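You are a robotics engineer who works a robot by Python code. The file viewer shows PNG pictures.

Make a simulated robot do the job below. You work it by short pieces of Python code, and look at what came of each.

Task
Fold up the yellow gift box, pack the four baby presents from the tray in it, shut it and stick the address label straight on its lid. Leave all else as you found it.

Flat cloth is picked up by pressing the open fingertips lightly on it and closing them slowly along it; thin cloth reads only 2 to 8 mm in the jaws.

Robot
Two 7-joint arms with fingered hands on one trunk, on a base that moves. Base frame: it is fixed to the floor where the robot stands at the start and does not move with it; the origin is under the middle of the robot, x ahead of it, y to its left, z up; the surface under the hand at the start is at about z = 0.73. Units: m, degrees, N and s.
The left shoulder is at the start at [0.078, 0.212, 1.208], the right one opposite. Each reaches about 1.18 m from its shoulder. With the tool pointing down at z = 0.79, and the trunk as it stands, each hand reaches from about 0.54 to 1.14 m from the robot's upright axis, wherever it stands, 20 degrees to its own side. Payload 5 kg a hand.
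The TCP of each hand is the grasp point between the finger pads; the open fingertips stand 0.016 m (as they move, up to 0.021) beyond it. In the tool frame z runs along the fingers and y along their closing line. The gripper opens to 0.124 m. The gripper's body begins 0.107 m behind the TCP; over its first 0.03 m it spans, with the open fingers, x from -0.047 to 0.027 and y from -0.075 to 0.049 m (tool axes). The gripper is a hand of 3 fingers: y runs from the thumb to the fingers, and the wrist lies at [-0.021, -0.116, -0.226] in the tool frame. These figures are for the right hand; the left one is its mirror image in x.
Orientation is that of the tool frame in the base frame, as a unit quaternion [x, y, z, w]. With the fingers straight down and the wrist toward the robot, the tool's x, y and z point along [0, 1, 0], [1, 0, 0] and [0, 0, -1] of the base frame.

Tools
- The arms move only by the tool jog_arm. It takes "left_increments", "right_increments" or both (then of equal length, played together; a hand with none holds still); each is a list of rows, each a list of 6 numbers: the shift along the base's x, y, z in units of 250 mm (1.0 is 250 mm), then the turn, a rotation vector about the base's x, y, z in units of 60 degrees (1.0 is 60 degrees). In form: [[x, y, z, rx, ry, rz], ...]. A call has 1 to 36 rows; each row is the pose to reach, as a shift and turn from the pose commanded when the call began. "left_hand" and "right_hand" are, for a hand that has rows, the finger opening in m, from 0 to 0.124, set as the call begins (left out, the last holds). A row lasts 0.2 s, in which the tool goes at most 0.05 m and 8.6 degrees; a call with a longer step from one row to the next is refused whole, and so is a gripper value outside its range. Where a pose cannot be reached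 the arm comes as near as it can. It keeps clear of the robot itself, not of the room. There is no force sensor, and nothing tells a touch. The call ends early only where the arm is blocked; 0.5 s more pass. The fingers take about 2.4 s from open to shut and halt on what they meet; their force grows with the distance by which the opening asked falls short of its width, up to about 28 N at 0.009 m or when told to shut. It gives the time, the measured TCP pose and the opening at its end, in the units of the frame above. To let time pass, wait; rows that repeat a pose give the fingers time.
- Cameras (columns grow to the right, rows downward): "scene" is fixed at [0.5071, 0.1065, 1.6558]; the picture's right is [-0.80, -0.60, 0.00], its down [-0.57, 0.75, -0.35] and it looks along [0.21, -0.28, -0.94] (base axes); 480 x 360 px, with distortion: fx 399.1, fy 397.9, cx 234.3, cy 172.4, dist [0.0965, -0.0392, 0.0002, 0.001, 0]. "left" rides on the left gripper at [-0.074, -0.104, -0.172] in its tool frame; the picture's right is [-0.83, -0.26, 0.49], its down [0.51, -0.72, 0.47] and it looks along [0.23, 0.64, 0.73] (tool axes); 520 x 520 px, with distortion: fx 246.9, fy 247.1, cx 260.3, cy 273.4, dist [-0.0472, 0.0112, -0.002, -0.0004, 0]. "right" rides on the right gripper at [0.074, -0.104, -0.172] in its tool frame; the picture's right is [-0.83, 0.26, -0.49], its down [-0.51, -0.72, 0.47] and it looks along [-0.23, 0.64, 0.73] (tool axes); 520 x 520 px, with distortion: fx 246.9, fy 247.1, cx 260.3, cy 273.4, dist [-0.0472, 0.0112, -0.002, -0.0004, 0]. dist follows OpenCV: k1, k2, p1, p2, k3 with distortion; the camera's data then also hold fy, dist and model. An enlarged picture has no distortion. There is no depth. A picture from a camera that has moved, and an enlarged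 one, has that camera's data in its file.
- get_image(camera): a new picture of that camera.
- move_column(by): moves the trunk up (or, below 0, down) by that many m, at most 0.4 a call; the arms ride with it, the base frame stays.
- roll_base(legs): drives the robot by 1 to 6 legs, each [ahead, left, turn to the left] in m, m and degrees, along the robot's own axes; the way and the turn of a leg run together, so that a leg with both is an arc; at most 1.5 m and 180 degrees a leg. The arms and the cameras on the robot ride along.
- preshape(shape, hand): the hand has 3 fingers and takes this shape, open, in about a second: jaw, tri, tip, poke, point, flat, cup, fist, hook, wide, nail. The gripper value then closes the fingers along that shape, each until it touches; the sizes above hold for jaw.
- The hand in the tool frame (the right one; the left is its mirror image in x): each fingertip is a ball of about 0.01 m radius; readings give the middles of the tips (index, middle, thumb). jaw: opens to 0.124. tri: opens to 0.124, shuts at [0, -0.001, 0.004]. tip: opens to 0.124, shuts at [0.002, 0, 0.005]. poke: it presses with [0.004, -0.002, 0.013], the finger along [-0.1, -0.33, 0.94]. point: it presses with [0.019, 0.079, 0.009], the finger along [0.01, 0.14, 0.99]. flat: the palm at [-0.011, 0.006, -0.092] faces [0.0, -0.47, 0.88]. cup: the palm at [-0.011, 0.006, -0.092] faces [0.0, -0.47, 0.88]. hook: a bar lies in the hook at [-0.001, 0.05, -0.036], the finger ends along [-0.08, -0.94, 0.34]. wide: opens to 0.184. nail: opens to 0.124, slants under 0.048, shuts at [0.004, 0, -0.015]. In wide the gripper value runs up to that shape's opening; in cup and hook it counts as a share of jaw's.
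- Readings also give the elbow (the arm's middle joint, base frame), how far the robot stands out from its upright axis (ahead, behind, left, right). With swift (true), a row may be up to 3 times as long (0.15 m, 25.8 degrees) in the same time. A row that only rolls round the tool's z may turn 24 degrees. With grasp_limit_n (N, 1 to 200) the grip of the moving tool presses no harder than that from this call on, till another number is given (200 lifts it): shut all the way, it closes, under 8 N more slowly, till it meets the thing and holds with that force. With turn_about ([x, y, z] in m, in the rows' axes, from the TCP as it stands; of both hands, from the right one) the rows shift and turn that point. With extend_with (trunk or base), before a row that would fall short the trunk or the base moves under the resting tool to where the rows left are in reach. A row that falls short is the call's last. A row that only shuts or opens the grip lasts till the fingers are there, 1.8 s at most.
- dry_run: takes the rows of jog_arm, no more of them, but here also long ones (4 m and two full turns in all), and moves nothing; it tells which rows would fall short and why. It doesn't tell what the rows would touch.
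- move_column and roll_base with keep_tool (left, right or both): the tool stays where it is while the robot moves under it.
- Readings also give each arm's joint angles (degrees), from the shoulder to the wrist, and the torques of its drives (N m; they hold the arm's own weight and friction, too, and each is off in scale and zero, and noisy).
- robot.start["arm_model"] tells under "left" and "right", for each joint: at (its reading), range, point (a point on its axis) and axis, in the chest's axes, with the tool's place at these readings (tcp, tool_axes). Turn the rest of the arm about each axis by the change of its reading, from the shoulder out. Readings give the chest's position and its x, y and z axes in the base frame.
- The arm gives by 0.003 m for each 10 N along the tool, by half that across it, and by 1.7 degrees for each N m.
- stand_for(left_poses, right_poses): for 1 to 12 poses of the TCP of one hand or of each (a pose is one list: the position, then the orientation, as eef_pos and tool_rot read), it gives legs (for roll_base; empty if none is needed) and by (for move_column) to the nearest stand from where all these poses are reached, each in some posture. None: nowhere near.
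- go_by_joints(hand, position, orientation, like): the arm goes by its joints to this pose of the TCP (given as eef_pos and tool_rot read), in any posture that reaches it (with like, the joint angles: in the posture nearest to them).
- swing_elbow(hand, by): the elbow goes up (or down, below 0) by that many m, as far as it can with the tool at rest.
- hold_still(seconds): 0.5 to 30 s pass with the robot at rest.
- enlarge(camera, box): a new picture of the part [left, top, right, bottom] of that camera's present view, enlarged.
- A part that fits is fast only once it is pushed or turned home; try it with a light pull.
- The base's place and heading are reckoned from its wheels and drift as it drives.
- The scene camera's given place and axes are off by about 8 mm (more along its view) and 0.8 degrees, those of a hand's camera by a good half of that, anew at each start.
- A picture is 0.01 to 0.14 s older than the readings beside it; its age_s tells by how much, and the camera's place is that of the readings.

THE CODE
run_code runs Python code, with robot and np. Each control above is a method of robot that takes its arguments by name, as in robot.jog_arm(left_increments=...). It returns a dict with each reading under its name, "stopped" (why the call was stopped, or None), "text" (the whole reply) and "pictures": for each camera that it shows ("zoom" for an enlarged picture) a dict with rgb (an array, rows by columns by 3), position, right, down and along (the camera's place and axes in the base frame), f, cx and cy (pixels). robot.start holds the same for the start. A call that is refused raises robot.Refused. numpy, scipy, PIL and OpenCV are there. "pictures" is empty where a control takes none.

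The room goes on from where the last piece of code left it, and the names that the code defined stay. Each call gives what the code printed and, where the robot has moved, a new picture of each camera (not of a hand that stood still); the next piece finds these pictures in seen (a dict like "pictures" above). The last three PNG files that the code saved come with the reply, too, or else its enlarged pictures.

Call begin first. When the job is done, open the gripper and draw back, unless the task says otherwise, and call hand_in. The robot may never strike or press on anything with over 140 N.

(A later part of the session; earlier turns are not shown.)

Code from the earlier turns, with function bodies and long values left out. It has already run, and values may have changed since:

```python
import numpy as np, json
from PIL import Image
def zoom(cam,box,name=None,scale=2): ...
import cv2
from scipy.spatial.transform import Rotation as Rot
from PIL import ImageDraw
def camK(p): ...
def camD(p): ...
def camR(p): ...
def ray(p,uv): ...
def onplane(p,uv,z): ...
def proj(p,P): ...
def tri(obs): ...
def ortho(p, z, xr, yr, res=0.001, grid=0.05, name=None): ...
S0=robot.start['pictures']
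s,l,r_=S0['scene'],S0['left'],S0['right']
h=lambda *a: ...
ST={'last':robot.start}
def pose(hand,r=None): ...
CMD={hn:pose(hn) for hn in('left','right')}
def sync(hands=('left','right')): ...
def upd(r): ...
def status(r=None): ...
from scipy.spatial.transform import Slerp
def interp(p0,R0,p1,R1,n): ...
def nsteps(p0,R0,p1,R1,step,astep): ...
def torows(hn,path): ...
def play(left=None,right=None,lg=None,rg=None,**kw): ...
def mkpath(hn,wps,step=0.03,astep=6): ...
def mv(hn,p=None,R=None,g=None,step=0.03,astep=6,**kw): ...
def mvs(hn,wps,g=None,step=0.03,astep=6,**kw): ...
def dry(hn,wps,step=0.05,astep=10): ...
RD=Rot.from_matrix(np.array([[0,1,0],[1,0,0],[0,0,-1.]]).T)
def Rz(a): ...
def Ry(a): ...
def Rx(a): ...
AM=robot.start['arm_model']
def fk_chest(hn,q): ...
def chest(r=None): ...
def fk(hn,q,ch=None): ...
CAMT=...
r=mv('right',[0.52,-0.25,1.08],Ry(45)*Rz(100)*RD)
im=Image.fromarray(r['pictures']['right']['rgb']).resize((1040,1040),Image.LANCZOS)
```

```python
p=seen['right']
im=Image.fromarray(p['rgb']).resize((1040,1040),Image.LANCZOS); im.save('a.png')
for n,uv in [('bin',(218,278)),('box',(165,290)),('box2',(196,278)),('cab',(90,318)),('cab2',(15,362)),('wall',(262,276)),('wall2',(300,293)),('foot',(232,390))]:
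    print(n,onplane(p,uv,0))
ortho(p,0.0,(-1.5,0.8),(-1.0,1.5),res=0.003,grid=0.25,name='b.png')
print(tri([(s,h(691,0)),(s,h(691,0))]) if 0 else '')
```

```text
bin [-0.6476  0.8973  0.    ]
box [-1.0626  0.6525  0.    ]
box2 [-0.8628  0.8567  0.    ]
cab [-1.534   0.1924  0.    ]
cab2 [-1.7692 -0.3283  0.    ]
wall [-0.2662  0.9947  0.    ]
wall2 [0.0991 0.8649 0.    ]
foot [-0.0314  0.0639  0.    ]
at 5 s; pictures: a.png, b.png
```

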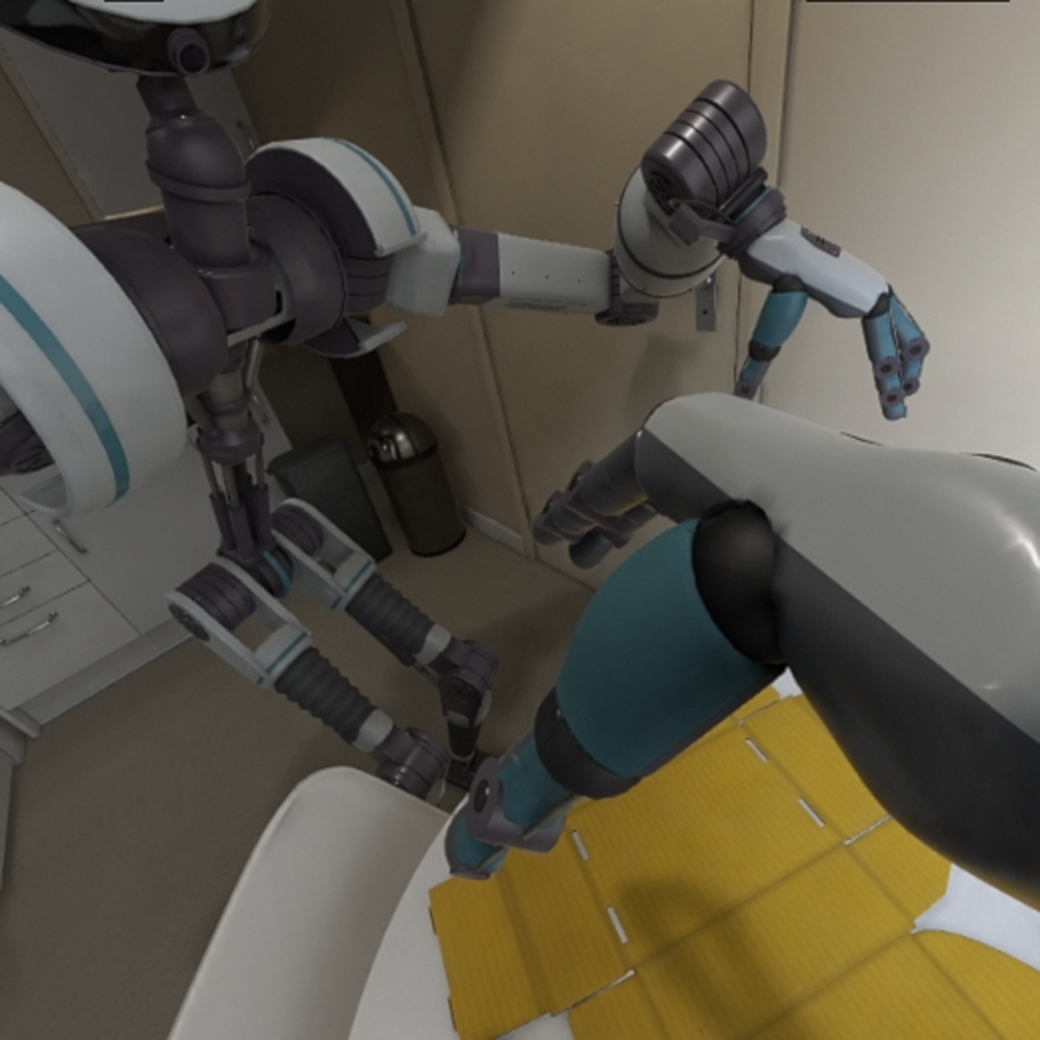

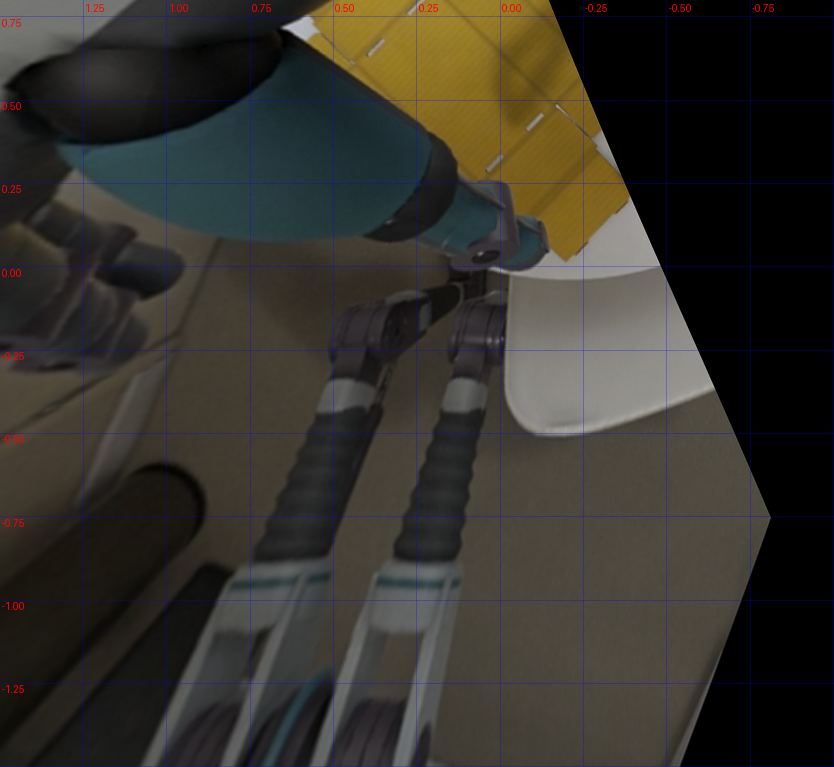

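```python
def onwall(p,uv):
    d=ray(p,uv);o=np.array(p['position']);n=np.array([0.42,0.906,0]);return o+d*(0.81-o@n)/(d@n)
print('handle',onwall(p,(353,153)),'frame',onwall(p,(385,100)))
r=mv('right',[0.58,-0.27,1.06],Rz(20)*RD); status()
r=upd(robot.roll_base(legs=[[-0.18,0,0]])); sync(); print(r['text'][-420:])
r=upd(robot.roll_base(legs=[[0,0,-34]])); sync(); print(r['text'][-420:]); status()
```

```text
handle [0.4667 0.6777 0.971 ] frame [0.5662 0.6316 1.132 ]
left [0.6365 0.1896 0.9918] err [-0.0001 -0.0002 -0.0019] aerr [0. 0. 0.] gap 0.1237 q [83.3, 52.5, -45.5, 131.8, 48.1, -97.8, 59.3] elb [0.3444 0.5744 1.0429] wallgap 0.145
right [ 0.5791 -0.2701  1.0608] err [-0.0009 -0.0001  0.0008] aerr [0.3 0.2 0. ] gap 0.1239 q [2.5, 109.3, 32.4, 134.1, 80.8, -51.1, 42.9] elb [ 0.1863 -0.6562  1.3476] wallgap 1.326
t 8.7 stopped None
nt angles: [2.5, 109.1, 32.3, 134.2, 80.8, -51.1, 42.7]
right_joint torques: [19.14, 19.15, 17.61, -6.28, -0.38, 1.02, 0.22]
right_elbow: [0.0084, -0.6575, 1.3504]
trunk travel left (down, up): [-0.4, 0.163]
robot x, y, heading: [-0.179, 0.0024, 0.2]
stands out: [0.733, 0.27, 0.666, 0.749]
chest position: [-0.1174, -0.0003, 1.2155]
chest axes: [[0.8686, 0.0006, -0.4956], [-0.0007, 1.0, 0.0], [0.4956, 0.0003, 0.8686]]
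s: [2.5, 109.1, 32.4, 134.2, 80.8, -51.1, 42.7]
right_joint torques: [18.97, 18.57, 17.53, -6.17, -0.37, 0.83, 0.38]
right_elbow: [-0.4077, -0.6443, 1.3499]
trunk travel left (down, up): [-0.4, 0.163]
robot x, y, heading: [-0.1801, 0.0018, -35.4]
stands out: [0.733, 0.271, 0.667, 0.748]
chest position: [-0.1297, -0.034, 1.215]
chest axes: [[0.71, -0.5007, -0.4952], [0.5761, 0.8174, -0.0006], [0.405, -0.2848, 0.8688]]
left [ 0.451  -0.2125  0.9929] err [0. 0. 0.] aerr [0. 0. 0.] gap 0.1237 q [83.4, 52.5, -45.5, 131.7, 48.1, -97.8, 59.3] elb [0.4325 0.2718 1.0398] wallgap 0.382
right [ 0.1388 -0.5544  1.0624] err [0. 0. 0.] aerr [0. 0. 0.] gap 0.1239 q [2.5, 109.1, 32.4, 134.2, 80.8, -51.1, 42.7] elb [-0.4077 -0.6443  1.3499] wallgap 1.565
t 13.1 stopped None
at 13 s; pictures: scene, right, left
```

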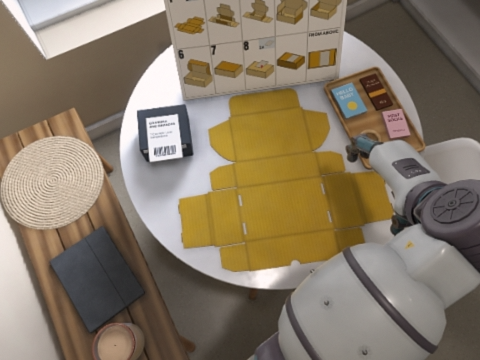

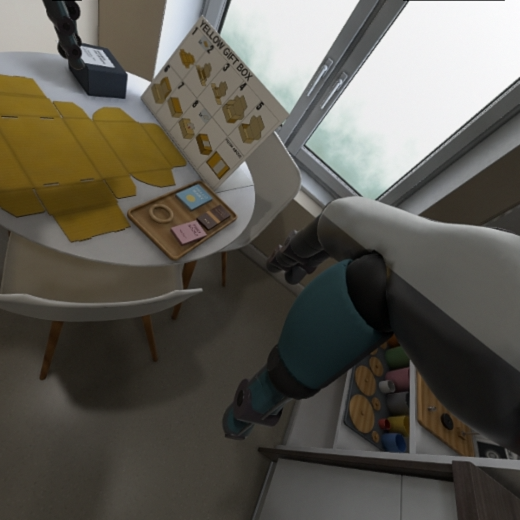

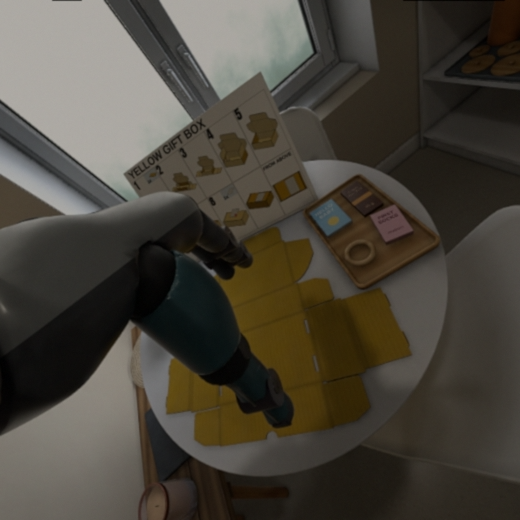

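```python
r=mv('left',[0.56,-0.27,1.0],Rz(-45)*RD); status()
r=upd(robot.roll_base(legs=[[-0.07,0.17,0]])); sync(); print(r['text'][-420:]); status()
```

```text
left [ 0.5547 -0.2701  1.0009] err [-0.0053 -0.0001  0.0009] aerr [ 0.2  0.3 -0.3] gap 0.1238 q [88.3, 48.1, -46.0, 112.8, 52.7, -87.1, 38.8] elb [0.4488 0.2301 1.0469] wallgap 0.413
right [ 0.1369 -0.5542  1.062 ] err [-0.0019  0.0002 -0.0004] aerr [ 0.   0.  -0.1] gap 0.1239 q [2.8, 109.1, 32.5, 134.2, 81.0, -51.3, 42.6] elb [-0.4094 -0.6451  1.3481] wallgap 1.566
t 14.6 stopped None
s: [2.7, 109.1, 32.5, 134.2, 81.0, -51.3, 42.6]
right_joint torques: [20.08, 19.56, 17.05, -6.2, -0.32, 0.9, 0.16]
right_elbow: [-0.3615, -0.4667, 1.346]
trunk travel left (down, up): [-0.399, 0.165]
robot x, y, heading: [-0.1353, 0.1778, -34.9]
stands out: [0.855, 0.271, 0.646, 0.75]
chest position: [-0.0867, 0.1438, 1.2128]
chest axes: [[0.712, -0.4963, -0.4967], [0.5719, 0.8203, 0.0002], [0.4074, -0.2843, 0.8679]]
left [ 0.6007 -0.086   1.0014] err [0. 0. 0.] aerr [0. 0. 0.] gap 0.1238 q [88.1, 48.2, -45.9, 112.9, 52.6, -86.8, 39.0] elb [0.4887 0.4144 1.0459] wallgap 0.229
right [ 0.1834 -0.3754  1.0603] err [0. 0. 0.] aerr [0. 0. 0.] gap 0.1239 q [2.7, 109.1, 32.5, 134.2, 81.0, -51.3, 42.6] elb [-0.3615 -0.4667  1.346 ] wallgap 1.385
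t 17.4 stopped None
at 17 s; pictures: scene, right, left
```

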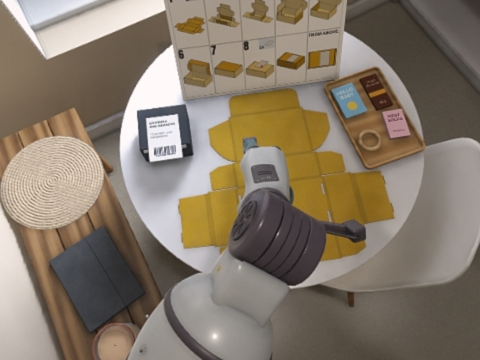

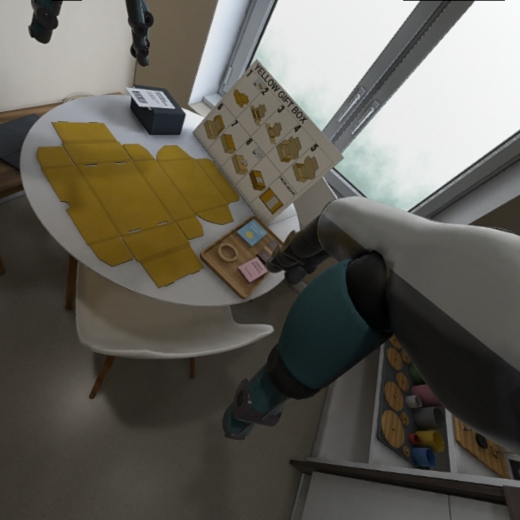

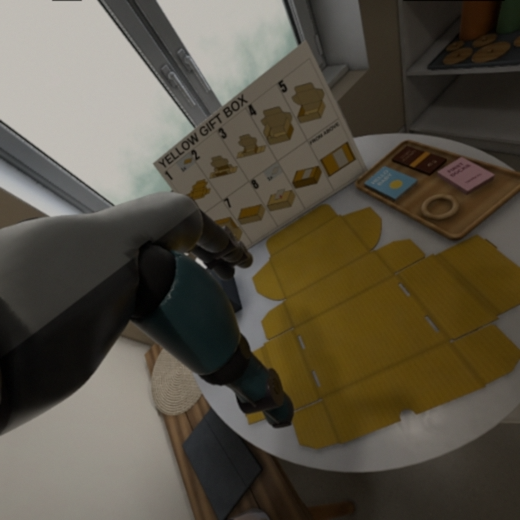

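```python
BOX={'c':np.array([0.572,-0.16,0.735]),'yaw':-46.0}
def W(u,v,w): return BOX['c']+Rz(BOX['yaw']).apply([u,v,w])
def Bx(P): return Rz(-BOX['yaw']).apply(np.array(P,float)-BOX['c'])
def RB(yaw=0,pitch=0,roll=0):
    # yaw: direction of tool y in box frame; pitch>0: fingers tilt forward (wrist lower); roll about forward axis
    return Rz(BOX['yaw']+yaw)*Rx(roll)*Ry(-pitch)*RD
def snap(cam):
    r=upd(robot.get_image(camera=cam)); p=r['pictures'][cam]
    if cam!='scene': p['tcp']=pose(cam,r)
    return p
def save(p,name,sc=2):
    im=Image.fromarray(p['rgb']); im.resize((int(im.width*sc),int(im.height*sc)),Image.LANCZOS).save(name)
def fmv(hn,p=None,R=None,g=None,fix=True,**kw):
    p=CMD[hn][0] if p is None else np.array(p,float); R=CMD[hn][1] if R is None else R
    sync([hn]); r=mv(hn,p,R,g,**kw)
    if fix and not r['stopped']:
        e=np.linalg.norm(pose(hn)[0]-p); ea=np.degrees((pose(hn)[1]*R.inv()).magnitude())
        if e>0.0012 or ea>0.6:
            sync([hn]); r=mv(hn,p,R)
    return r
VIEWS=[]
r=fmv('left',W(0.0,0.20,0.25),RB(0)); r=fmv('right',W(-0.05,-0.25,0.27),RB(10)); status()
print(r['text'][:300])
VIEWS+= [('left',snap('left')),('right',snap('right'))]
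print(ST['last'].keys())
```

```text
left [ 0.716  -0.0208  0.985 ] err [0.0001 0.0003 0.    ] aerr [ 0.3 -0.1 -0.1] gap 0.1238 q [86.5, 53.4, -43.0, 100.3, 58.3, -77.8, 23.3] elb [0.4815 0.4556 1.0603] wallgap 0.195
right [ 0.3572 -0.2987  1.0056] err [-0.0002 -0.001   0.0006] aerr [-0.2  0.1 -0.1] gap 0.1239 q [-26.1, 139.0, 53.5, 124.6, 64.1, -61.5, 92.1] elb [-0.0939 -0.4706  1.3976] wallgap 1.276
t 22.4 stopped None
time: 22.4
left_eef_pos: [0.716, -0.0208, 0.985]
left_tool_rot: [0.927, 0.374, 0.002, -0.002]
left_finger_gap: 0.1238
left_shape: jaw
left_fingertips: [[-0.0084, 0.0713, 0.004], [0.0164, 0.0706, 0.0052], [0.0, -0.072, 0.0024]]
left_joint angles: [86.5, 53.4, -43.0, 100.3, 58.3, -77.8, 23.3]
left_joi
Traceback (most recent call last):
  File "code12", line 25, in <module>
    VIEWS+= [('left',snap('left')),('right',snap('right'))]
                     ~~~~^^^^^^^^
  File "code12", line 10, in snap
    if cam!='scene': p['tcp']=pose(cam,r)
                              ~~~~^^^^^^^
  File "code6", line 4, in pose
    r=r or ST['last']; return np.array(r[hand+'_eef_pos'],float),Rot.from_quat(r[hand+'_tool_rot'])
                                       ~^^^^^^^^^^^^^^^^^
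KeyError: 'left_eef_pos'
at 22 s; pictures: scene, right, left
```

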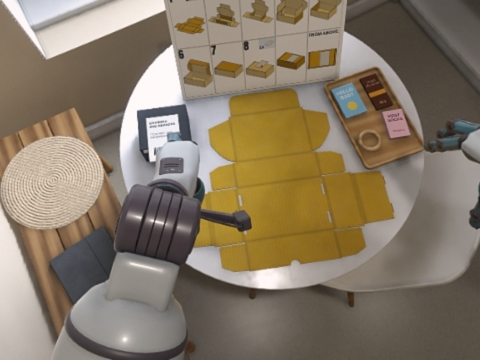

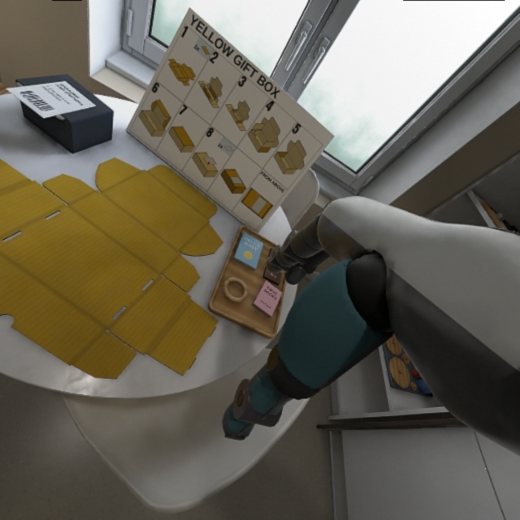

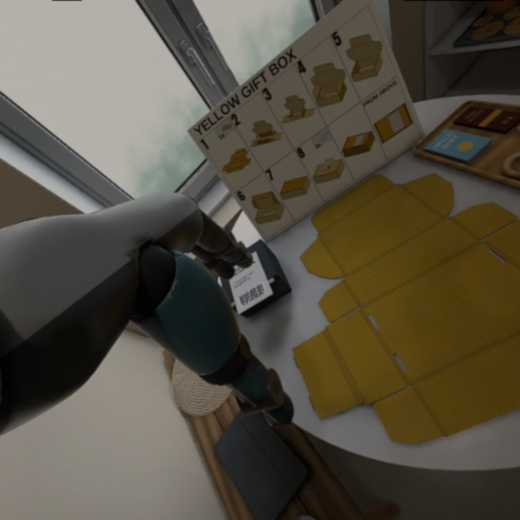

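```python
def upd(r):
    if 'left_eef_pos' in r: ST['last']=r
    return r
upd(robot.hold_still(seconds=0.5))
def snap(cam):
    r=robot.get_image(camera=cam); p=r['pictures'][cam]; p['cam']=cam
    if cam!='scene': p['tcp']=pose(cam)
    return p
VIEWS=[snap('left'),snap('right')]
from scipy.optimize import least_squares
def ik(hn,p,R,q0,ch=None,w=0.02):
    rg=np.array(AM[hn]['range']); Rm=R.as_matrix(); ch=ch or chest(); q=np.array(q0,float)
    for it in range(60):
        pp,RR,pts,axs=fk(hn,q,ch)
        e=np.r_[p-pp,0.3*Rot.from_matrix(Rm@RR.T).as_rotvec()]
        if np.linalg.norm(e)<2e-4: break
        J=np.vstack([np.cross(axs,pp-pts).T,0.3*axs.T])
        act=np.ones(7)
        for _ in range(3):
            Ja=J*act; dq=np.degrees(Ja.T@np.linalg.solve(Ja@Ja.T+1e-4*np.eye(6),e))
            bad=((q<=rg[:,0]+3.01)&(dq<0))|((q>=rg[:,1]-3.01)&(dq>0))
            if not bad.any(): break
            act[bad]=0
        dq*=min(1,15/ (np.abs(dq).max()+1e-9))
        q=np.clip(q+dq,rg[:,0]+3,rg[:,1]-3)
    return q,np.linalg.norm(e),pts[3]
def wallgap(e): return 0.81-0.42*e[0]-0.906*e[1]
def postures(hn,p,R,n=25,seed=0):
    rg=np.array(AM[hn]['range']); rs=np.random.RandomState(seed); out=[]
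    for k in range(n):
        q,e,el=ik(hn,np.array(p),R,rs.uniform(rg[:,0]*0.8,rg[:,1]*0.8))
        if e<1e-3: out.append((q,el))
    out.sort(key=lambda a:a[1][2])
    return out
for q,el in postures('left',W(0,0.08,0.02),RB(-20),40): print(q.round(0),el.round(2),round(wallgap(el),2))
```

```text
[ 55.  -4.  12.  96.  16. -92. -38.] [0.23 0.15 0.79] 0.58
[  54.   17.   -7.   96. -147.   83.  162.] [0.31 0.29 0.8 ] 0.42
[ 57. -11.  20.  96.   8. -94. -47.] [0.21 0.1  0.8 ] 0.63
[ 61. -19.  30.  96.  -0. -95. -56.] [0.19 0.04 0.83] 0.7
[ 62. -20.  31.  96.  -1. -95. -57.] [0.18 0.04 0.83] 0.7
[ 58.  30. -23.  96.  44. -74.  -6.] [0.37 0.36 0.85] 0.33
[ 59.  31. -24.  96.  44. -73.  -6.] [0.37 0.37 0.85] 0.32
[ 59.  31. -24.  96.  44. -73.  -6.] [0.37 0.37 0.86] 0.32
[ 59.  32. -25.  96.  45. -72.  -5.] [0.37 0.37 0.86] 0.32
[ 61.  35. -30.  96.  47. -70.  -2.] [0.39 0.39 0.88] 0.3
[ 66.  41. -39.  96.  51. -64.   3.] [0.42 0.41 0.92] 0.26
[ 67.  42. -42.  96.  52. -63.   4.] [0.42 0.41 0.93] 0.26
[ 69.  43. -44.  96.  52. -62.   5.] [0.43 0.42 0.93] 0.25
[  77.   48.  -57.   96. -124.   55. -169.] [0.46 0.43 0.99] 0.23
[ 82.  50. -65.  96.  58. -51.  14.] [0.47 0.43 1.01] 0.22
[ 89.  51. -75.  96.  60. -47.  17.] [0.48 0.43 1.05] 0.22
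[ 112.   51. -107.   96. -116.   33. -152.] [0.51 0.41 1.15] 0.22
[-63. 130.  66.  96.  65. -30.  31.] [0.52 0.4  1.17] 0.23
[-54. 134.  52.  96.  64. -23.  39.] [0.52 0.37 1.22] 0.25
[ 136.   39. -144.   96. -122.   14. -125.] [0.52 0.32 1.28] 0.3
[-43. 143.  33.  96.  54. -12.  61.] [0.52 0.31 1.29] 0.31
[ -42.  144.   31.   96. -130.   11. -113.] [0.52 0.3  1.3 ] 0.32
[-42. 144.  31.  96.  50. -10.  67.] [0.52 0.3  1.3 ] 0.32
at 23 s; pictures: scene
```

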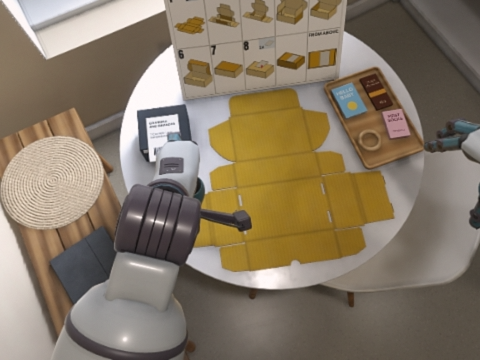

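```python
r=upd(robot.swing_elbow(hand='left',by=-0.12)); status()
for p,R in [(W(-0.05,0.12,0.2),RB(0)),(W(-0.02,0.02,0.17),RB(-50)),(W(-0.08,0.10,0.12),RB(0,15)),(W(0.0,0.1,0.25),RB(-20,-20))]:
    fmv('left',p,R); VIEWS.append(snap('left')); print(ST['last']['left_elbow'],wallgap(ST['last']['left_elbow']))
fmv('left',W(-0.05,0.24,0.25),RB(0)); status()
for p,R in [(W(-0.05,-0.12,0.2),RB(0)),(W(-0.02,-0.05,0.17),RB(50)),(W(-0.08,-0.10,0.12),RB(0,15)),(W(0.0,-0.12,0.22),RB(80,-10)),(W(0.0,-0.1,0.25),RB(20,-20))]:
    fmv('right',p,R); VIEWS.append(snap('right')); print(ST['last']['right_elbow'])
status()
def montage(ps,name,cols=3):
    ims=[p['rgb'] if isinstance(p,dict) else np.array(p) for p in ps]; H=max(i.shape[0] for i in ims); Wd=max(i.shape[1] for i in ims)
    rows=(len(ims)+cols-1)//cols; M=np.zeros((rows*H,cols*Wd,3),np.uint8)
    for k,i in enumerate(ims): M[(k//cols)*H:(k//cols)*H+i.shape[0],(k%cols)*Wd:(k%cols)*Wd+i.shape[1]]=i
    Image.fromarray(M).save(name)
montage(VIEWS[2:6],'a.png',2); montage(VIEWS[6:10],'b.png',2)
```

```text
left [ 0.716  -0.0213  0.9849] err [ 0.0001 -0.0002 -0.0001] aerr [ 0.3 -0.   0. ] gap 0.1238 q [72.8, 35.5, -14.3, 100.4, 42.5, -94.5, 9.4] elb [0.4428 0.3598 0.9415] wallgap 0.298
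right [ 0.3571 -0.2992  1.0054] err [-0.0003 -0.0015  0.0004] aerr [-0.2  0.1 -0.1] gap 0.1239 q [-26.1, 139.0, 53.5, 124.6, 64.2, -61.5, 92.1] elb [-0.0939 -0.4706  1.3976] wallgap 1.276
t 24.4 stopped None
[0.4055, 0.3756, 0.8938] 0.2993964000000001
[0.4265, 0.32, 0.9076] 0.34095000000000003
[0.2975, 0.4273, 0.8118] 0.2979162
[0.4838, 0.287, 1.0047] 0.34678200000000015
left [0.708  0.044  0.9847] err [-0.0019  0.0013 -0.0003] aerr [-0.   0.1 -0.2] gap 0.1239 q [70.5, 49.6, -18.8, 104.9, 54.2, -87.2, 14.2] elb [0.4437 0.4637 0.986 ] wallgap 0.204
right [ 0.3582 -0.2969  1.0043] err [ 0.0008  0.0008 -0.0007] aerr [-0.2  0.1 -0.1] gap 0.1239 q [-26.0, 139.0, 53.6, 124.6, 64.2, -61.5, 92.1] elb [-0.0939 -0.4706  1.3976] wallgap 1.276
t 35.9 stopped None
[0.0148, -0.4707, 1.1881]
[0.0181, -0.4711, 1.1652]
[0.0172, -0.4745, 1.1617]
[0.0156, -0.4717, 1.1895]
[0.0189, -0.4747, 1.1999]
left [0.709  0.0434 0.9854] err [-0.0009  0.0007  0.0004] aerr [-0.   0.1 -0.2] gap 0.1239 q [70.5, 49.8, -19.0, 104.9, 54.4, -87.1, 14.4] elb [0.4453 0.468  0.984 ] wallgap 0.199
right [ 0.4826 -0.2448  0.958 ] err [-0.0175 -0.0153 -0.027 ] aerr [ -0.  -10.5  53.1] gap 0.1239 q [-61.1, 146.7, 90.4, 96.0, 88.9, -62.9, 0.7] elb [ 0.0189 -0.4747  1.1999] wallgap 1.232
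t 45.9 stopped None
at 46 s; pictures: scene, right, left, a.png, b.png
```

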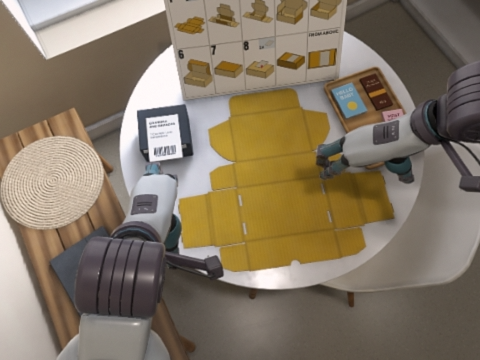

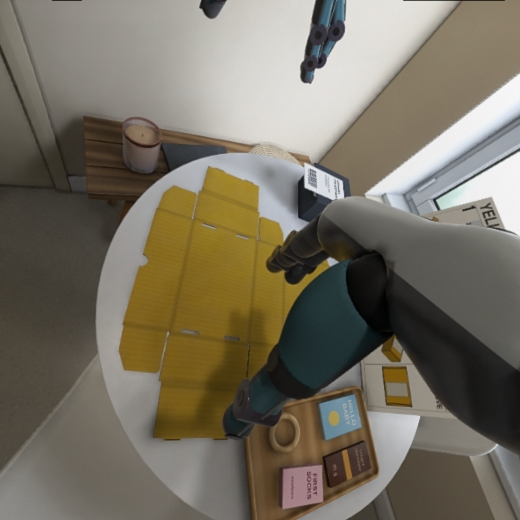

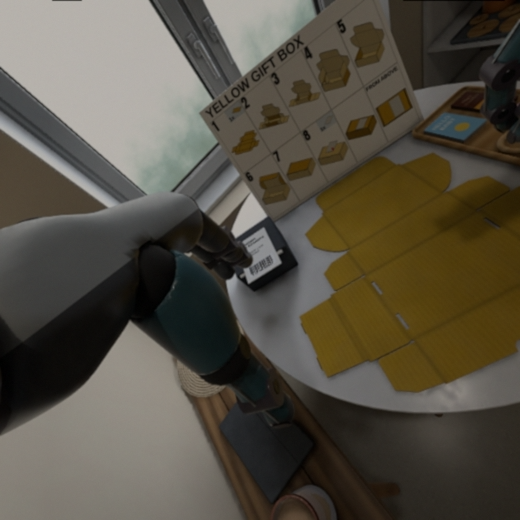

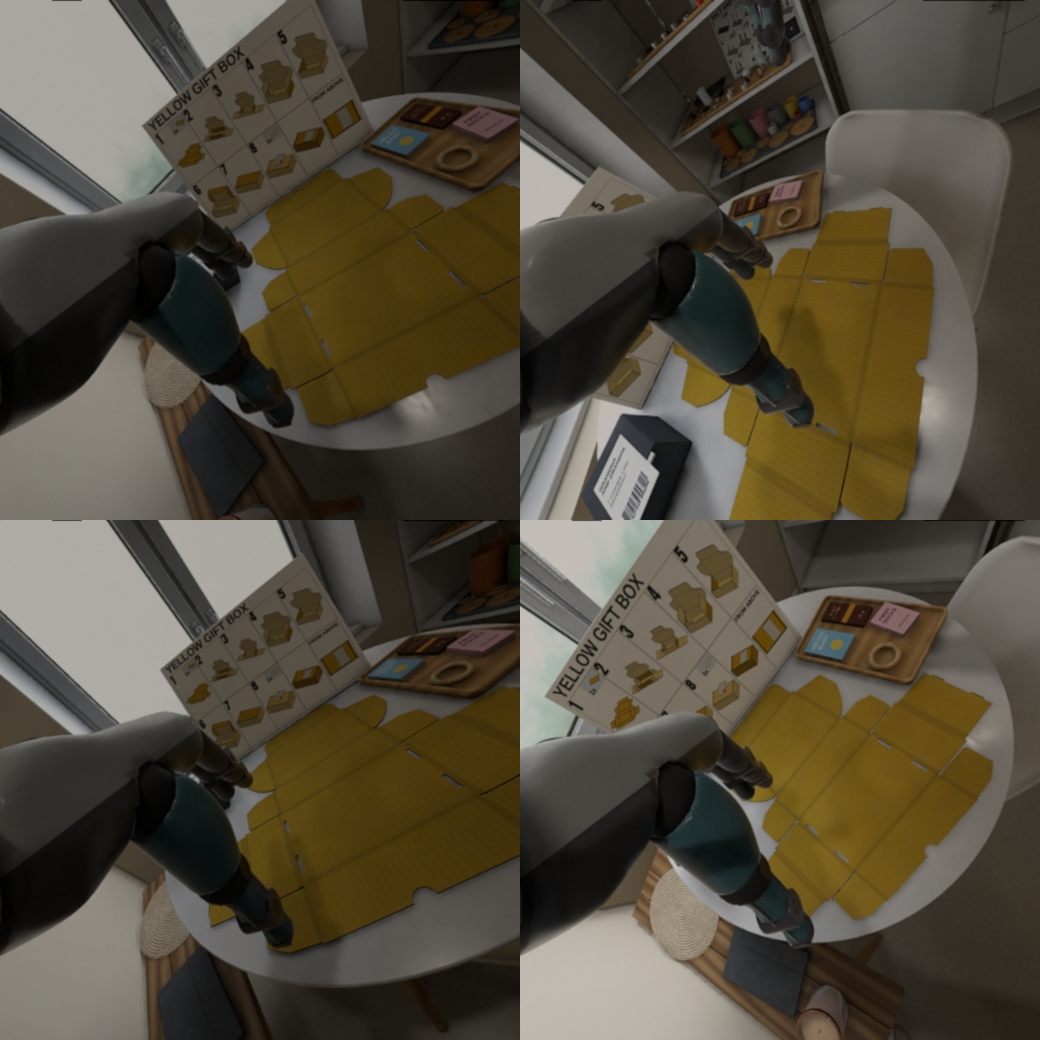

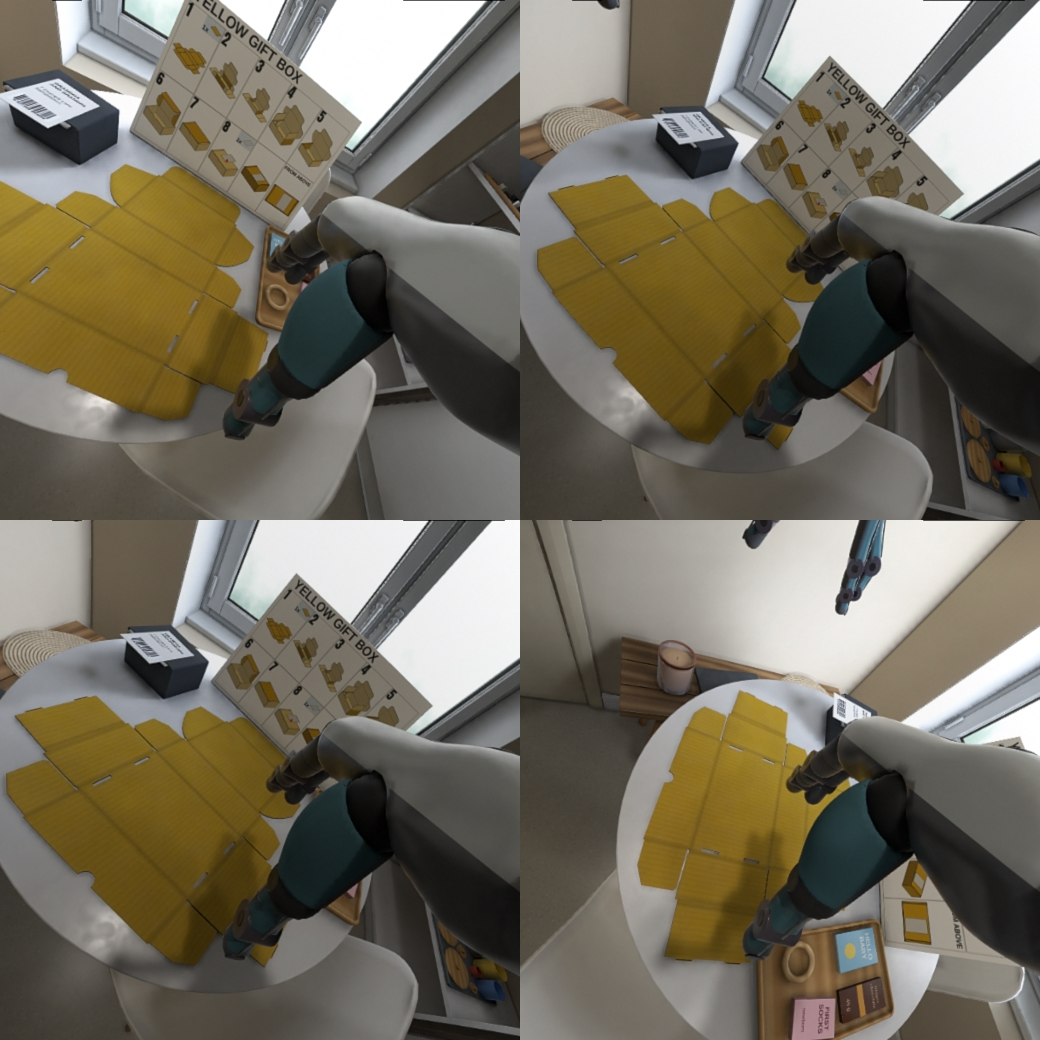

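```python
print(ST['last']['text'][:200]); print(ST['last']['text'][-900:]); print([k for k in ST['last']])
for q,el in postures('right',W(-0.05,-0.2,0.28),RB(20),40): print(q.round(0),el.round(2))
```

```text
time: 45.9
left_eef_pos: [0.709, 0.0434, 0.9854]
left_tool_rot: [0.928, 0.373, -0.001, 0.0]
left_finger_gap: 0.1239
left_shape: jaw
left_fingertips: [[-0.0084, 0.0713, 0.004], [0.0156, 0.0722, 0.0055]
[0.4453, 0.468, 0.984]
right_eef_pos: [0.4826, -0.2448, 0.958]
right_tool_rot: [0.519, 0.85, -0.074, -0.044]
right_finger_gap: 0.1239
right_shape: jaw
right_fingertips: [[0.009, 0.0716, 0.0044], [-0.0168, 0.0716, 0.0055], [0.0005, -0.0718, 0.0024]]
right_joint angles: [-61.1, 146.7, 90.4, 96.0, 88.9, -62.9, 0.7]
right_joint torques: [40.55, -1.94, 21.07, -1.58, 0.18, 0.89, 0.29]
right_elbow: [0.0189, -0.4747, 1.1999]
right hand out of reach, approached as far as the arm can: row 1 (row 1: joint 2 at its end (1 is at the shoulder); short by 0.003 m and 3.0 degrees)
right joints allow a turn about the tool's z of: [20.0, 0.0]
trunk travel left (down, up): [-0.399, 0.165]
robot x, y, heading: [-0.1354, 0.1778, -34.9]
stands out: [0.869, 0.271, 0.665, 0.522]
chest position: [-0.0878, 0.1435, 1.2148]
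chest axes: [[0.7123, -0.4966, -0.4961], [0.5719, 0.8203, -0.0001], [0.407, -0.2837, 0.8683]]
['stopped', 'text', 'time', 'left_eef_pos', 'left_tool_rot', 'left_finger_gap', 'left_shape', 'left_fingertips', 'left_joint angles', 'left_joint torques', 'left_elbow', 'right_eef_pos', 'right_tool_rot', 'right_finger_gap', 'right_shape', 'right_fingertips', 'right_joint angles', 'right_joint torques', 'right_elbow', 'right hand out of reach, approached as far as the arm can', "right joints allow a turn about the tool's z of", 'trunk travel left (down, up)', 'robot x, y, heading', 'stands out', 'chest position', 'chest axes', 'pictures']
[  78.   23.  -34.  122.   32. -112.   40.] [ 0.   -0.38  0.93]
[  78.   23.  -34.  122.   33. -112.   40.] [ 0.   -0.38  0.93]
[  81.   26.  -38.  122.   36. -109.   44.] [-0.01 -0.4   0.95]
[  81.   27.  -38.  122.   36. -109.   44.] [-0.01 -0.41  0.95]
[  89.   33.  -48.  122.   43. -103.   52.] [-0.03 -0.45  1.01]
[  90.   34.  -49.  122.   44. -102.   53.] [-0.03 -0.45  1.02]
[  92.   36.  -53.  122. -134.  100. -124.] [-0.04 -0.46  1.04]
[ 94.  37. -55. 122.  47. -98.  57.] [-0.04 -0.47  1.05]
[-63. 136.  98. 122.  57. -82.  69.] [-0.07 -0.5   1.19]
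[ 122.   44.  -88.  122. -121.   79. -109.] [-0.07 -0.5   1.22]
[ -52.  136.   85.  122. -120.   75. -106.] [-0.07 -0.5   1.26]
[-48. 136.  80. 122.  61. -72.  75.] [-0.07 -0.5   1.28]
[-33. 140.  63. 122.  65. -62.  81.] [-0.07 -0.47  1.36]
[-26. 143.  54. 122.  67. -55.  85.] [-0.06 -0.45  1.42]
[-25. 144.  53. 122.  67. -54.  85.] [-0.06 -0.45  1.42]
[-25. 144.  53. 122.  67. -54.  85.] [-0.06 -0.45  1.42]
[-25. 144.  53. 122.  67. -54.  85.] [-0.06 -0.45  1.42]
[ 164.   29. -138.  122. -112.   44.  -89.] [-0.05 -0.4   1.48]
at 46 s; pictures: none, as the robot has not moved
```

```python
_KN={'stopped','text','time','pictures','trunk travel left (down, up)','robot x, y, heading','stands out','chest position','chest axes'}
def extra(r):
    return {k:v for k,v in r.items() if k not in _KN and not k.startswith(('left_','right_')) and 'allow a turn' not in k}
def play(left=None,right=None,lg=None,rg=None,**kw):
    P={'left':left,'right':right}; G={'left':lg,'right':rg}
    for hn in P:
        if P[hn] is None and G[hn] is not None: P[hn]=[CMD[hn]]
    n=max(len(v) for v in P.values() if v is not None)
    for hn in P:
        if P[hn] is not None: P[hn]=list(P[hn])+[P[hn][-1]]*(n-len(P[hn]))
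    i=0
    while i<n:
        j=min(n,i+36)
        for hn in P:
            if P[hn] is not None:
                for k in range(i,j):
                    if np.degrees((P[hn][k][1]*CMD[hn][1].inv()).magnitude())>150: j=max(i+1,k);break
        a=dict(kw)
        for hn in P:
            if P[hn] is not None:
                a[hn+'_increments']=torows(hn,P[hn][i:j])
                if G[hn] is not None and i==0: a[hn+'_hand']=float(G[hn])
        r=upd(robot.jog_arm(**a)); ex=extra(r)
        if ex: print('NOTE',ex)
        if r['stopped'] or any('out of reach' in k for k in ex):
            print('STOPPED:',r['stopped']); sync([hn for hn in P if P[hn] is not None]); raise RuntimeError('stopped or short')
        for hn in P:
            if P[hn] is not None: CMD[hn]=P[hn][j-1]
        if wallgap(r['left_elbow'])<0.17: print('WALL near',wallgap(r['left_elbow']),r['left_elbow'])
        i=j
    return r
def gbj(hn,p,R,like=None):
    a=dict(hand=hn,position=list(map(float,p)),orientation=list(map(float,R.as_quat())))
    if like is not None: a['like']=list(map(float,like))
    r=upd(robot.go_by_joints(**a)); sync([hn]); print(r['stopped'],extra(r)); return r
sync()
mv('right',W(-0.06,-0.22,0.33),RB(70,-5)); status()
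r=gbj('right',W(-0.06,-0.25,0.30),RB(30),[90,35,-50,118,44,-98,45]); status()
```

```text
left [0.7091 0.0433 0.988 ] err [ 0.0001 -0.0001  0.0026] aerr [ 0.  -0.1 -0. ] gap 0.1239 q [70.1, 49.8, -19.0, 104.9, 54.3, -86.8, 14.4] elb [0.4433 0.4663 0.988 ] wallgap 0.201
right [ 0.3706 -0.2677  1.0661] err [-0.0015  0.002   0.0011] aerr [ 0.1 -0.  -0.2] gap 0.1239 q [-48.7, 131.2, 87.1, 112.6, 96.4, -60.6, 5.9] elb [-0.1148 -0.5093  1.2775] wallgap 1.32
t 48.0 stopped None
None {}
left [0.7086 0.0432 0.9853] err [-0.0004 -0.0002 -0.0001] aerr [0. 0. 0.] gap 0.1239 q [70.6, 49.8, -18.9, 105.0, 54.4, -87.2, 14.4] elb [0.4439 0.4667 0.9855] wallgap 0.201
right [ 0.3499 -0.2897  1.0355] err [0. 0. 0.] aerr [0. 0. 0.] gap 0.1239 q [94.2, 45.2, -51.5, 124.6, 56.9, -91.4, 46.1] elb [-0.1081 -0.4917  1.0704] wallgap 1.301
t 56.8 stopped None
at 57 s; pictures: scene, right
```

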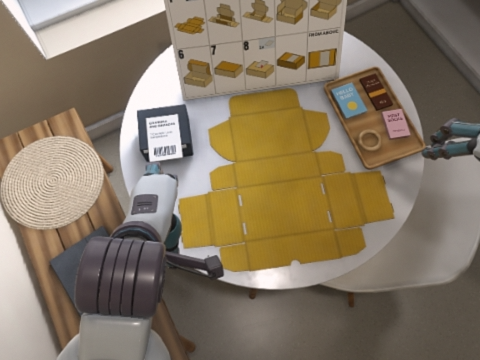

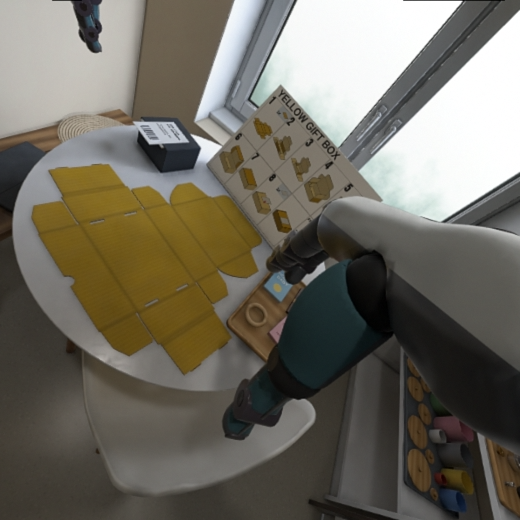

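```python
VIEWS.append(snap('right'))
fmv('left',W(-0.10,0.26,0.25),RB(0)); 
def bortho(ps,w,ur,vr,res=0.001,grid=0.05,name=None,lab=True):
    if isinstance(ps,dict): ps=[ps]
    us=np.arange(ur[1],ur[0],-res); vs=np.arange(vr[1],vr[0],-res)
    U,V=np.meshgrid(us,vs,indexing='ij')
    P=BOX['c']+Rz(BOX['yaw']).apply(np.stack([U.ravel(),V.ravel(),np.full(U.size,w)],1))
    out=np.zeros(U.shape+(3,),np.uint8)
    for p in ps:
        uv=proj(p,P).astype(np.float32); a=uv[:,0].reshape(U.shape); b=uv[:,1].reshape(U.shape)
        im=cv2.remap(p['rgb'],a,b,cv2.INTER_CUBIC); H,Wd=p['rgb'].shape[:2]
        m=(a>2)&(a<Wd-3)&(b>2)&(b<H-3); out[m]=im[m]
    I=Image.fromarray(out); D=ImageDraw.Draw(I,'RGBA')
    if grid:
        for x in np.arange(np.ceil(ur[0]/grid)*grid,ur[1],grid):
            r=(ur[1]-x)/res; D.line([(0,r),(I.width,r)],fill=(0,0,255,60)); D.text((2,r),f'{x:.2f}',fill=(255,0,0,255))
        for y in np.arange(np.ceil(vr[0]/grid)*grid,vr[1],grid):
            c=(vr[1]-y)/res; D.line([(c,0),(c,I.height)],fill=(0,0,255,60)); D.text((c+2,2),f'{y:.2f}',fill=(255,0,0,255))
    if name: I.save(name)
    return I
ZS=[zoom('scene',b) for b in ([165,180,295,280],[275,170,405,280],[165,80,295,190],[275,80,405,180])]
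for z in ZS: z['cam']='scene'
SC=snap('scene')
bortho(ZS,0,(-0.17,0.36),(-0.28,0.28),res=0.0005,name='a.png')
```

```text
WALL near 0.16445100000000007 [0.4207, 0.5175, 0.9924]
at 58 s; pictures: scene, left, a.png
```

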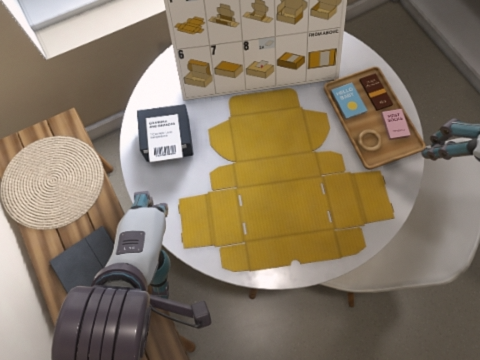

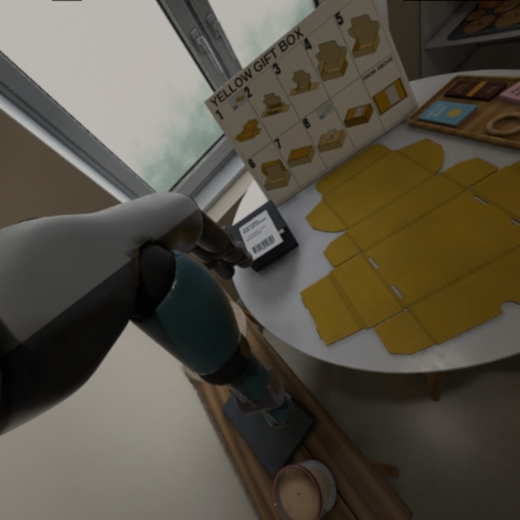

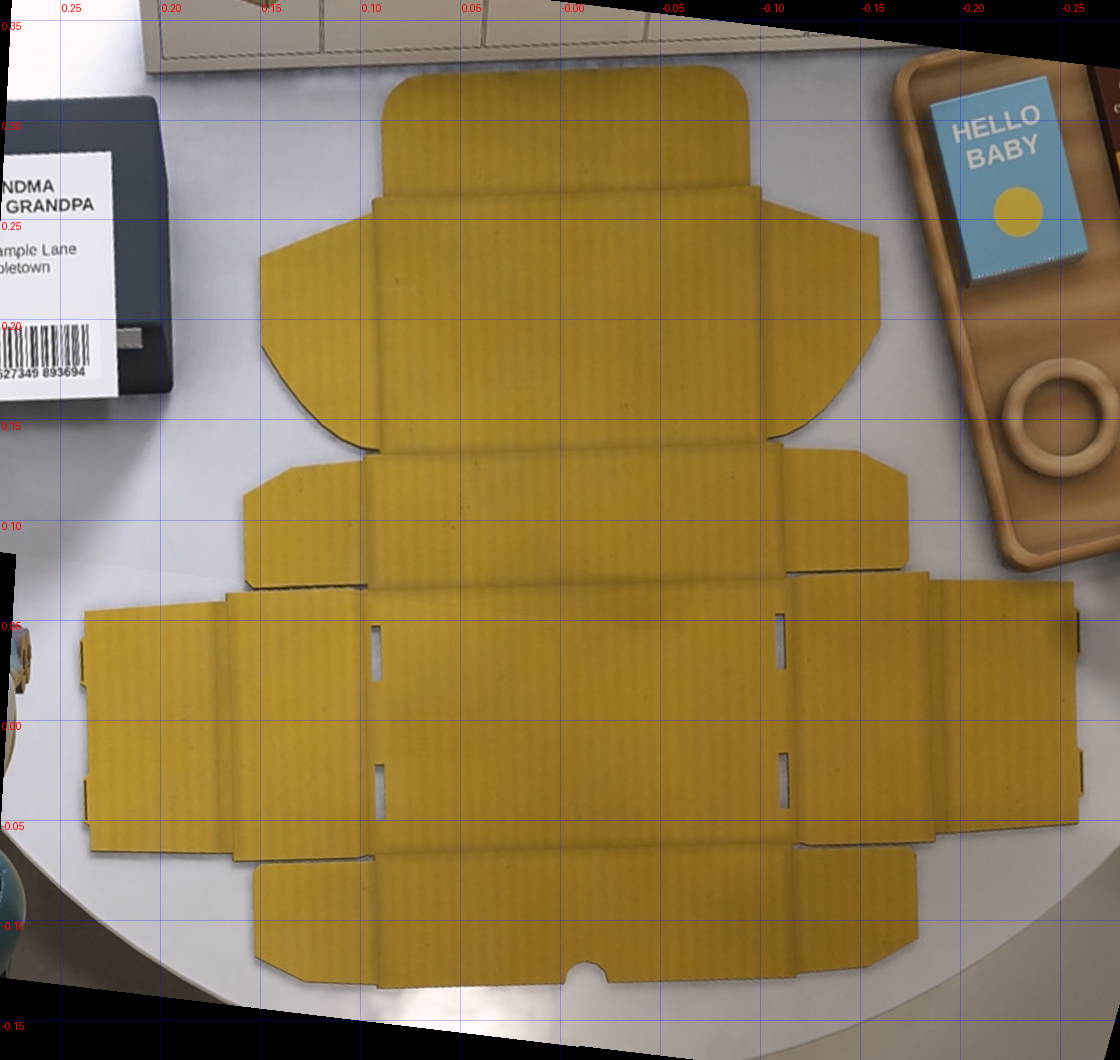

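```python
r=upd(robot.swing_elbow(hand='left',by=-0.10)); status()
from scipy import ndimage as ndi
def yellow(rgb):
    a=rgb.astype(np.float32)+2
    return (a[...,1]-a[...,2])/(a[...,1]+a[...,2])
res=0.0005; ur=(-0.17,0.36); vr=(-0.29,0.28)
REF=np.array(bortho(ZS,0,ur,vr,res=res,grid=0))
Y=cv2.GaussianBlur(yellow(REF),(0,0),1)
m=(Y>0.3)&(REF[...,1]>70)
lab,n=ndi.label(m); m=lab==lab[700,560]
sd=(ndi.distance_transform_edt(~m)-ndi.distance_transform_edt(m))*res
sd=cv2.GaussianBlur(sd.astype(np.float32),(0,0),1)
BOX0=dict(BOX)
def contour_pts(p):
    up=3; rgb=cv2.resize(p['rgb'],None,fx=up,fy=up,interpolation=cv2.INTER_CUBIC).astype(np.float32)
    d=rgb[...,1]-rgb[...,2]; y=yellow(rgb)
    core=(y>0.42)&(d>12)
    core=ndi.binary_opening(core,iterations=3)
    # local level of d inside the card
    lv=cv2.GaussianBlur(d*core,(0,0),12)/np.maximum(cv2.GaussianBlur(core.astype(np.float32),(0,0),12),1e-3)
    mm=(d>0.5*lv)&(ndi.distance_transform_edt(~core)<12)
    lab,n=ndi.label(mm); k=np.argmax(np.bincount(lab.ravel())[1:])+1; mm=lab==k
    cs,_=cv2.findContours(mm.astype(np.uint8),cv2.RETR_LIST,cv2.CHAIN_APPROX_NONE)
    P=np.vstack([c[:,0,:] for c in cs if len(c)>25]).astype(float)[::6]
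    P=(P+0.5)/up-0.5
    ok=(P.min(1)>3)&(P.max(1)<516)
    return P[ok]
for p in VIEWS:
    p['cp']=contour_pts(p); p['n']=cv2.undistortPoints(p['cp'][:,None,:],camK(p),camD(p))[:,0,:]
def corr(p,x):
    R=camR(p); q=dict(p); R2=Rot.from_rotvec(x[3:6]).as_matrix()@R
    q['position']=np.array(p['position'])+R.T@x[:3]; q['right'],q['down'],q['along']=R2; return q
def resid(x,ret=False):
    zt=x[18]; sc=corr(SC,x[0:6]); Rs=camR(sc); Rs0=camR(SC); out=[]
    for p in VIEWS:
        q=corr(p,x[6:12] if p['cam']=='left' else x[12:18])
        d=np.c_[p['n'],np.ones(len(p['n']))]@camR(q); P=q['position']+d*((zt-q['position'][2])/d[:,2])[:,None]
        d0=((P-sc['position'])@Rs.T)@Rs0; o=np.array(SC['position'])
        P0=o+d0*((BOX0['c'][2]-o[2])/d0[:,2])[:,None]
        B=Rz(-BOX0['yaw']).apply(P0-BOX0['c'])
        out.append(ndi.map_coordinates(sd,[(ur[1]-B[:,0])/res,(vr[1]-B[:,1])/res],order=1,mode='nearest'))
    if ret: return out
    pri=np.r_[x[0:3]/0.02,x[3:6]/0.03,x[6:9]/0.005,x[9:12]/0.008,x[12:15]/0.005,x[15:18]/0.008]*0.002
    return np.r_[np.concatenate(out),pri]
x=np.zeros(19); x[18]=0.735
for fs in (0.01,0.003,0.001,0.0006):
    x=least_squares(resid,x,loss='cauchy',f_scale=fs,x_scale=0.01,diff_step=None).x
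    print(fs,x.round(4))
for p,o in zip(VIEWS,resid(x,True)): print(p['cam'],len(o),np.median(np.abs(o)).round(5),np.median(o).round(5))
```

```text
left [0.6897 0.0934 0.9852] err [0.0001 0.0009 0.0002] aerr [-0.  0.  0.] gap 0.1239 q [61.4, 36.6, 3.0, 109.9, 44.6, -101.6, 2.1] elb [0.4026 0.4096 0.8948] wallgap 0.27
right [ 0.3501 -0.2897  1.0356] err [0.0002 0.     0.0001] aerr [0. 0. 0.] gap 0.1239 q [94.2, 45.3, -51.5, 124.5, 56.9, -91.4, 46.1] elb [-0.1081 -0.4917  1.0704] wallgap 1.301
t 59.3 stopped None
0.01 [ 0.0021 -0.0182 -0.01    0.0119  0.0131 -0.0136  0.0031  0.0003 -0.0066  0.0033 -0.0036  0.0008  0.0012 -0.0031 -0.0036  0.0025 -0.0052 -0.0042  0.7373]
0.003 [ 0.003  -0.0149 -0.0093  0.0085  0.0147 -0.0126  0.0029  0.001  -0.0059  0.0021 -0.0032  0.0018  0.0011 -0.0005 -0.0013 -0.0033 -0.0031 -0.0068  0.7375]
0.001 [ 0.0049 -0.0163 -0.0096  0.0093  0.017  -0.0134  0.003   0.0011 -0.0058  0.0017 -0.0018  0.0014  0.0024  0.0008 -0.0003 -0.0061 -0.0002 -0.009   0.7375]
0.0006 [ 0.005  -0.0167 -0.0099  0.0094  0.0174 -0.0136  0.0029  0.0011 -0.0058  0.0014 -0.0011  0.0014  0.0028  0.0013 -0.     -0.0073  0.0004 -0.0095  0.7376]
left 428 0.00053 -0.00017
right 400 0.00099 0.00043
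left 465 0.0004 -0.00013
left 548 0.00086 -0.00052
left 484 0.00147 0.00089
left 507 0.00051 -1e-04
right 482 0.00136 0.00012
right 555 0.00071 0.00013
right 546 0.00153 -0.00054
right 505 0.00104 -0.00056
right 503 0.00059 -0.00045
right 417 0.00057 -0.00021
at 59 s; pictures: scene
```

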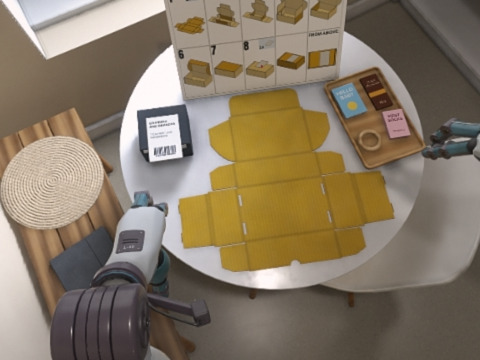

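```python
CAL={'scene':x[0:6].copy(),'left':x[6:12].copy(),'right':x[12:18].copy()}
def fixcam(p,cam):
    q=corr(p,CAL[cam]); q['cam']=cam; q['raw']={k:p[k] for k in('position','right','down','along')}; return q
def snap(cam):
    r=robot.get_image(camera=cam); p=fixcam(r['pictures'][cam],cam)
    if cam!='scene': p['tcp']=pose(cam)
    return p
def zoom(cam,box,name=None,scale=2):
    z=fixcam(robot.enlarge(camera=cam,box=[int(b) for b in box])['pictures']['zoom'],cam)
    if name: save(z,name,scale)
    return z
ZC=[fixcam(z,'scene') for z in ZS]
ZT=0.7375
def ref2w(px,py):
    P0=BOX0['c']+Rz(BOX0['yaw']).apply([0.36-py*0.0005,0.28-px*0.0005,0])
    uv=proj(SC,P0)[0]; return onplane(fixcam(SC,'scene'),uv,ZT)
sl=[ref2w(*a) for a in [(376.5,653),(380,792),(781,641),(784,780)]]
c=np.mean(sl,0); v=(sl[0]+sl[1]-sl[2]-sl[3])/2
BOX={'c':c,'yaw':np.degrees(np.arctan2(v[1],v[0]))-90}
print(BOX,[Bx(a) for a in sl])
bortho(ZC,0,(-0.17,0.36),(-0.28,0.28),res=0.0005,grid=0.02,name='a.png')
bortho([fixcam(S0['scene'],'scene')],0,(-0.3,0.6),(-0.5,0.5),res=0.001,grid=0.05,name='b.png')
```

```text
{'c': array([ 0.5785, -0.1648,  0.7375]), 'yaw': np.float64(-44.998018309059646)} [array([0.0351, 0.1017, 0.    ]), array([-0.0351,  0.1016,  0.    ]), array([ 0.0349, -0.1016,  0.    ]), array([-0.0349, -0.1016,  0.    ])]
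at 59 s; pictures: a.png, b.png
```

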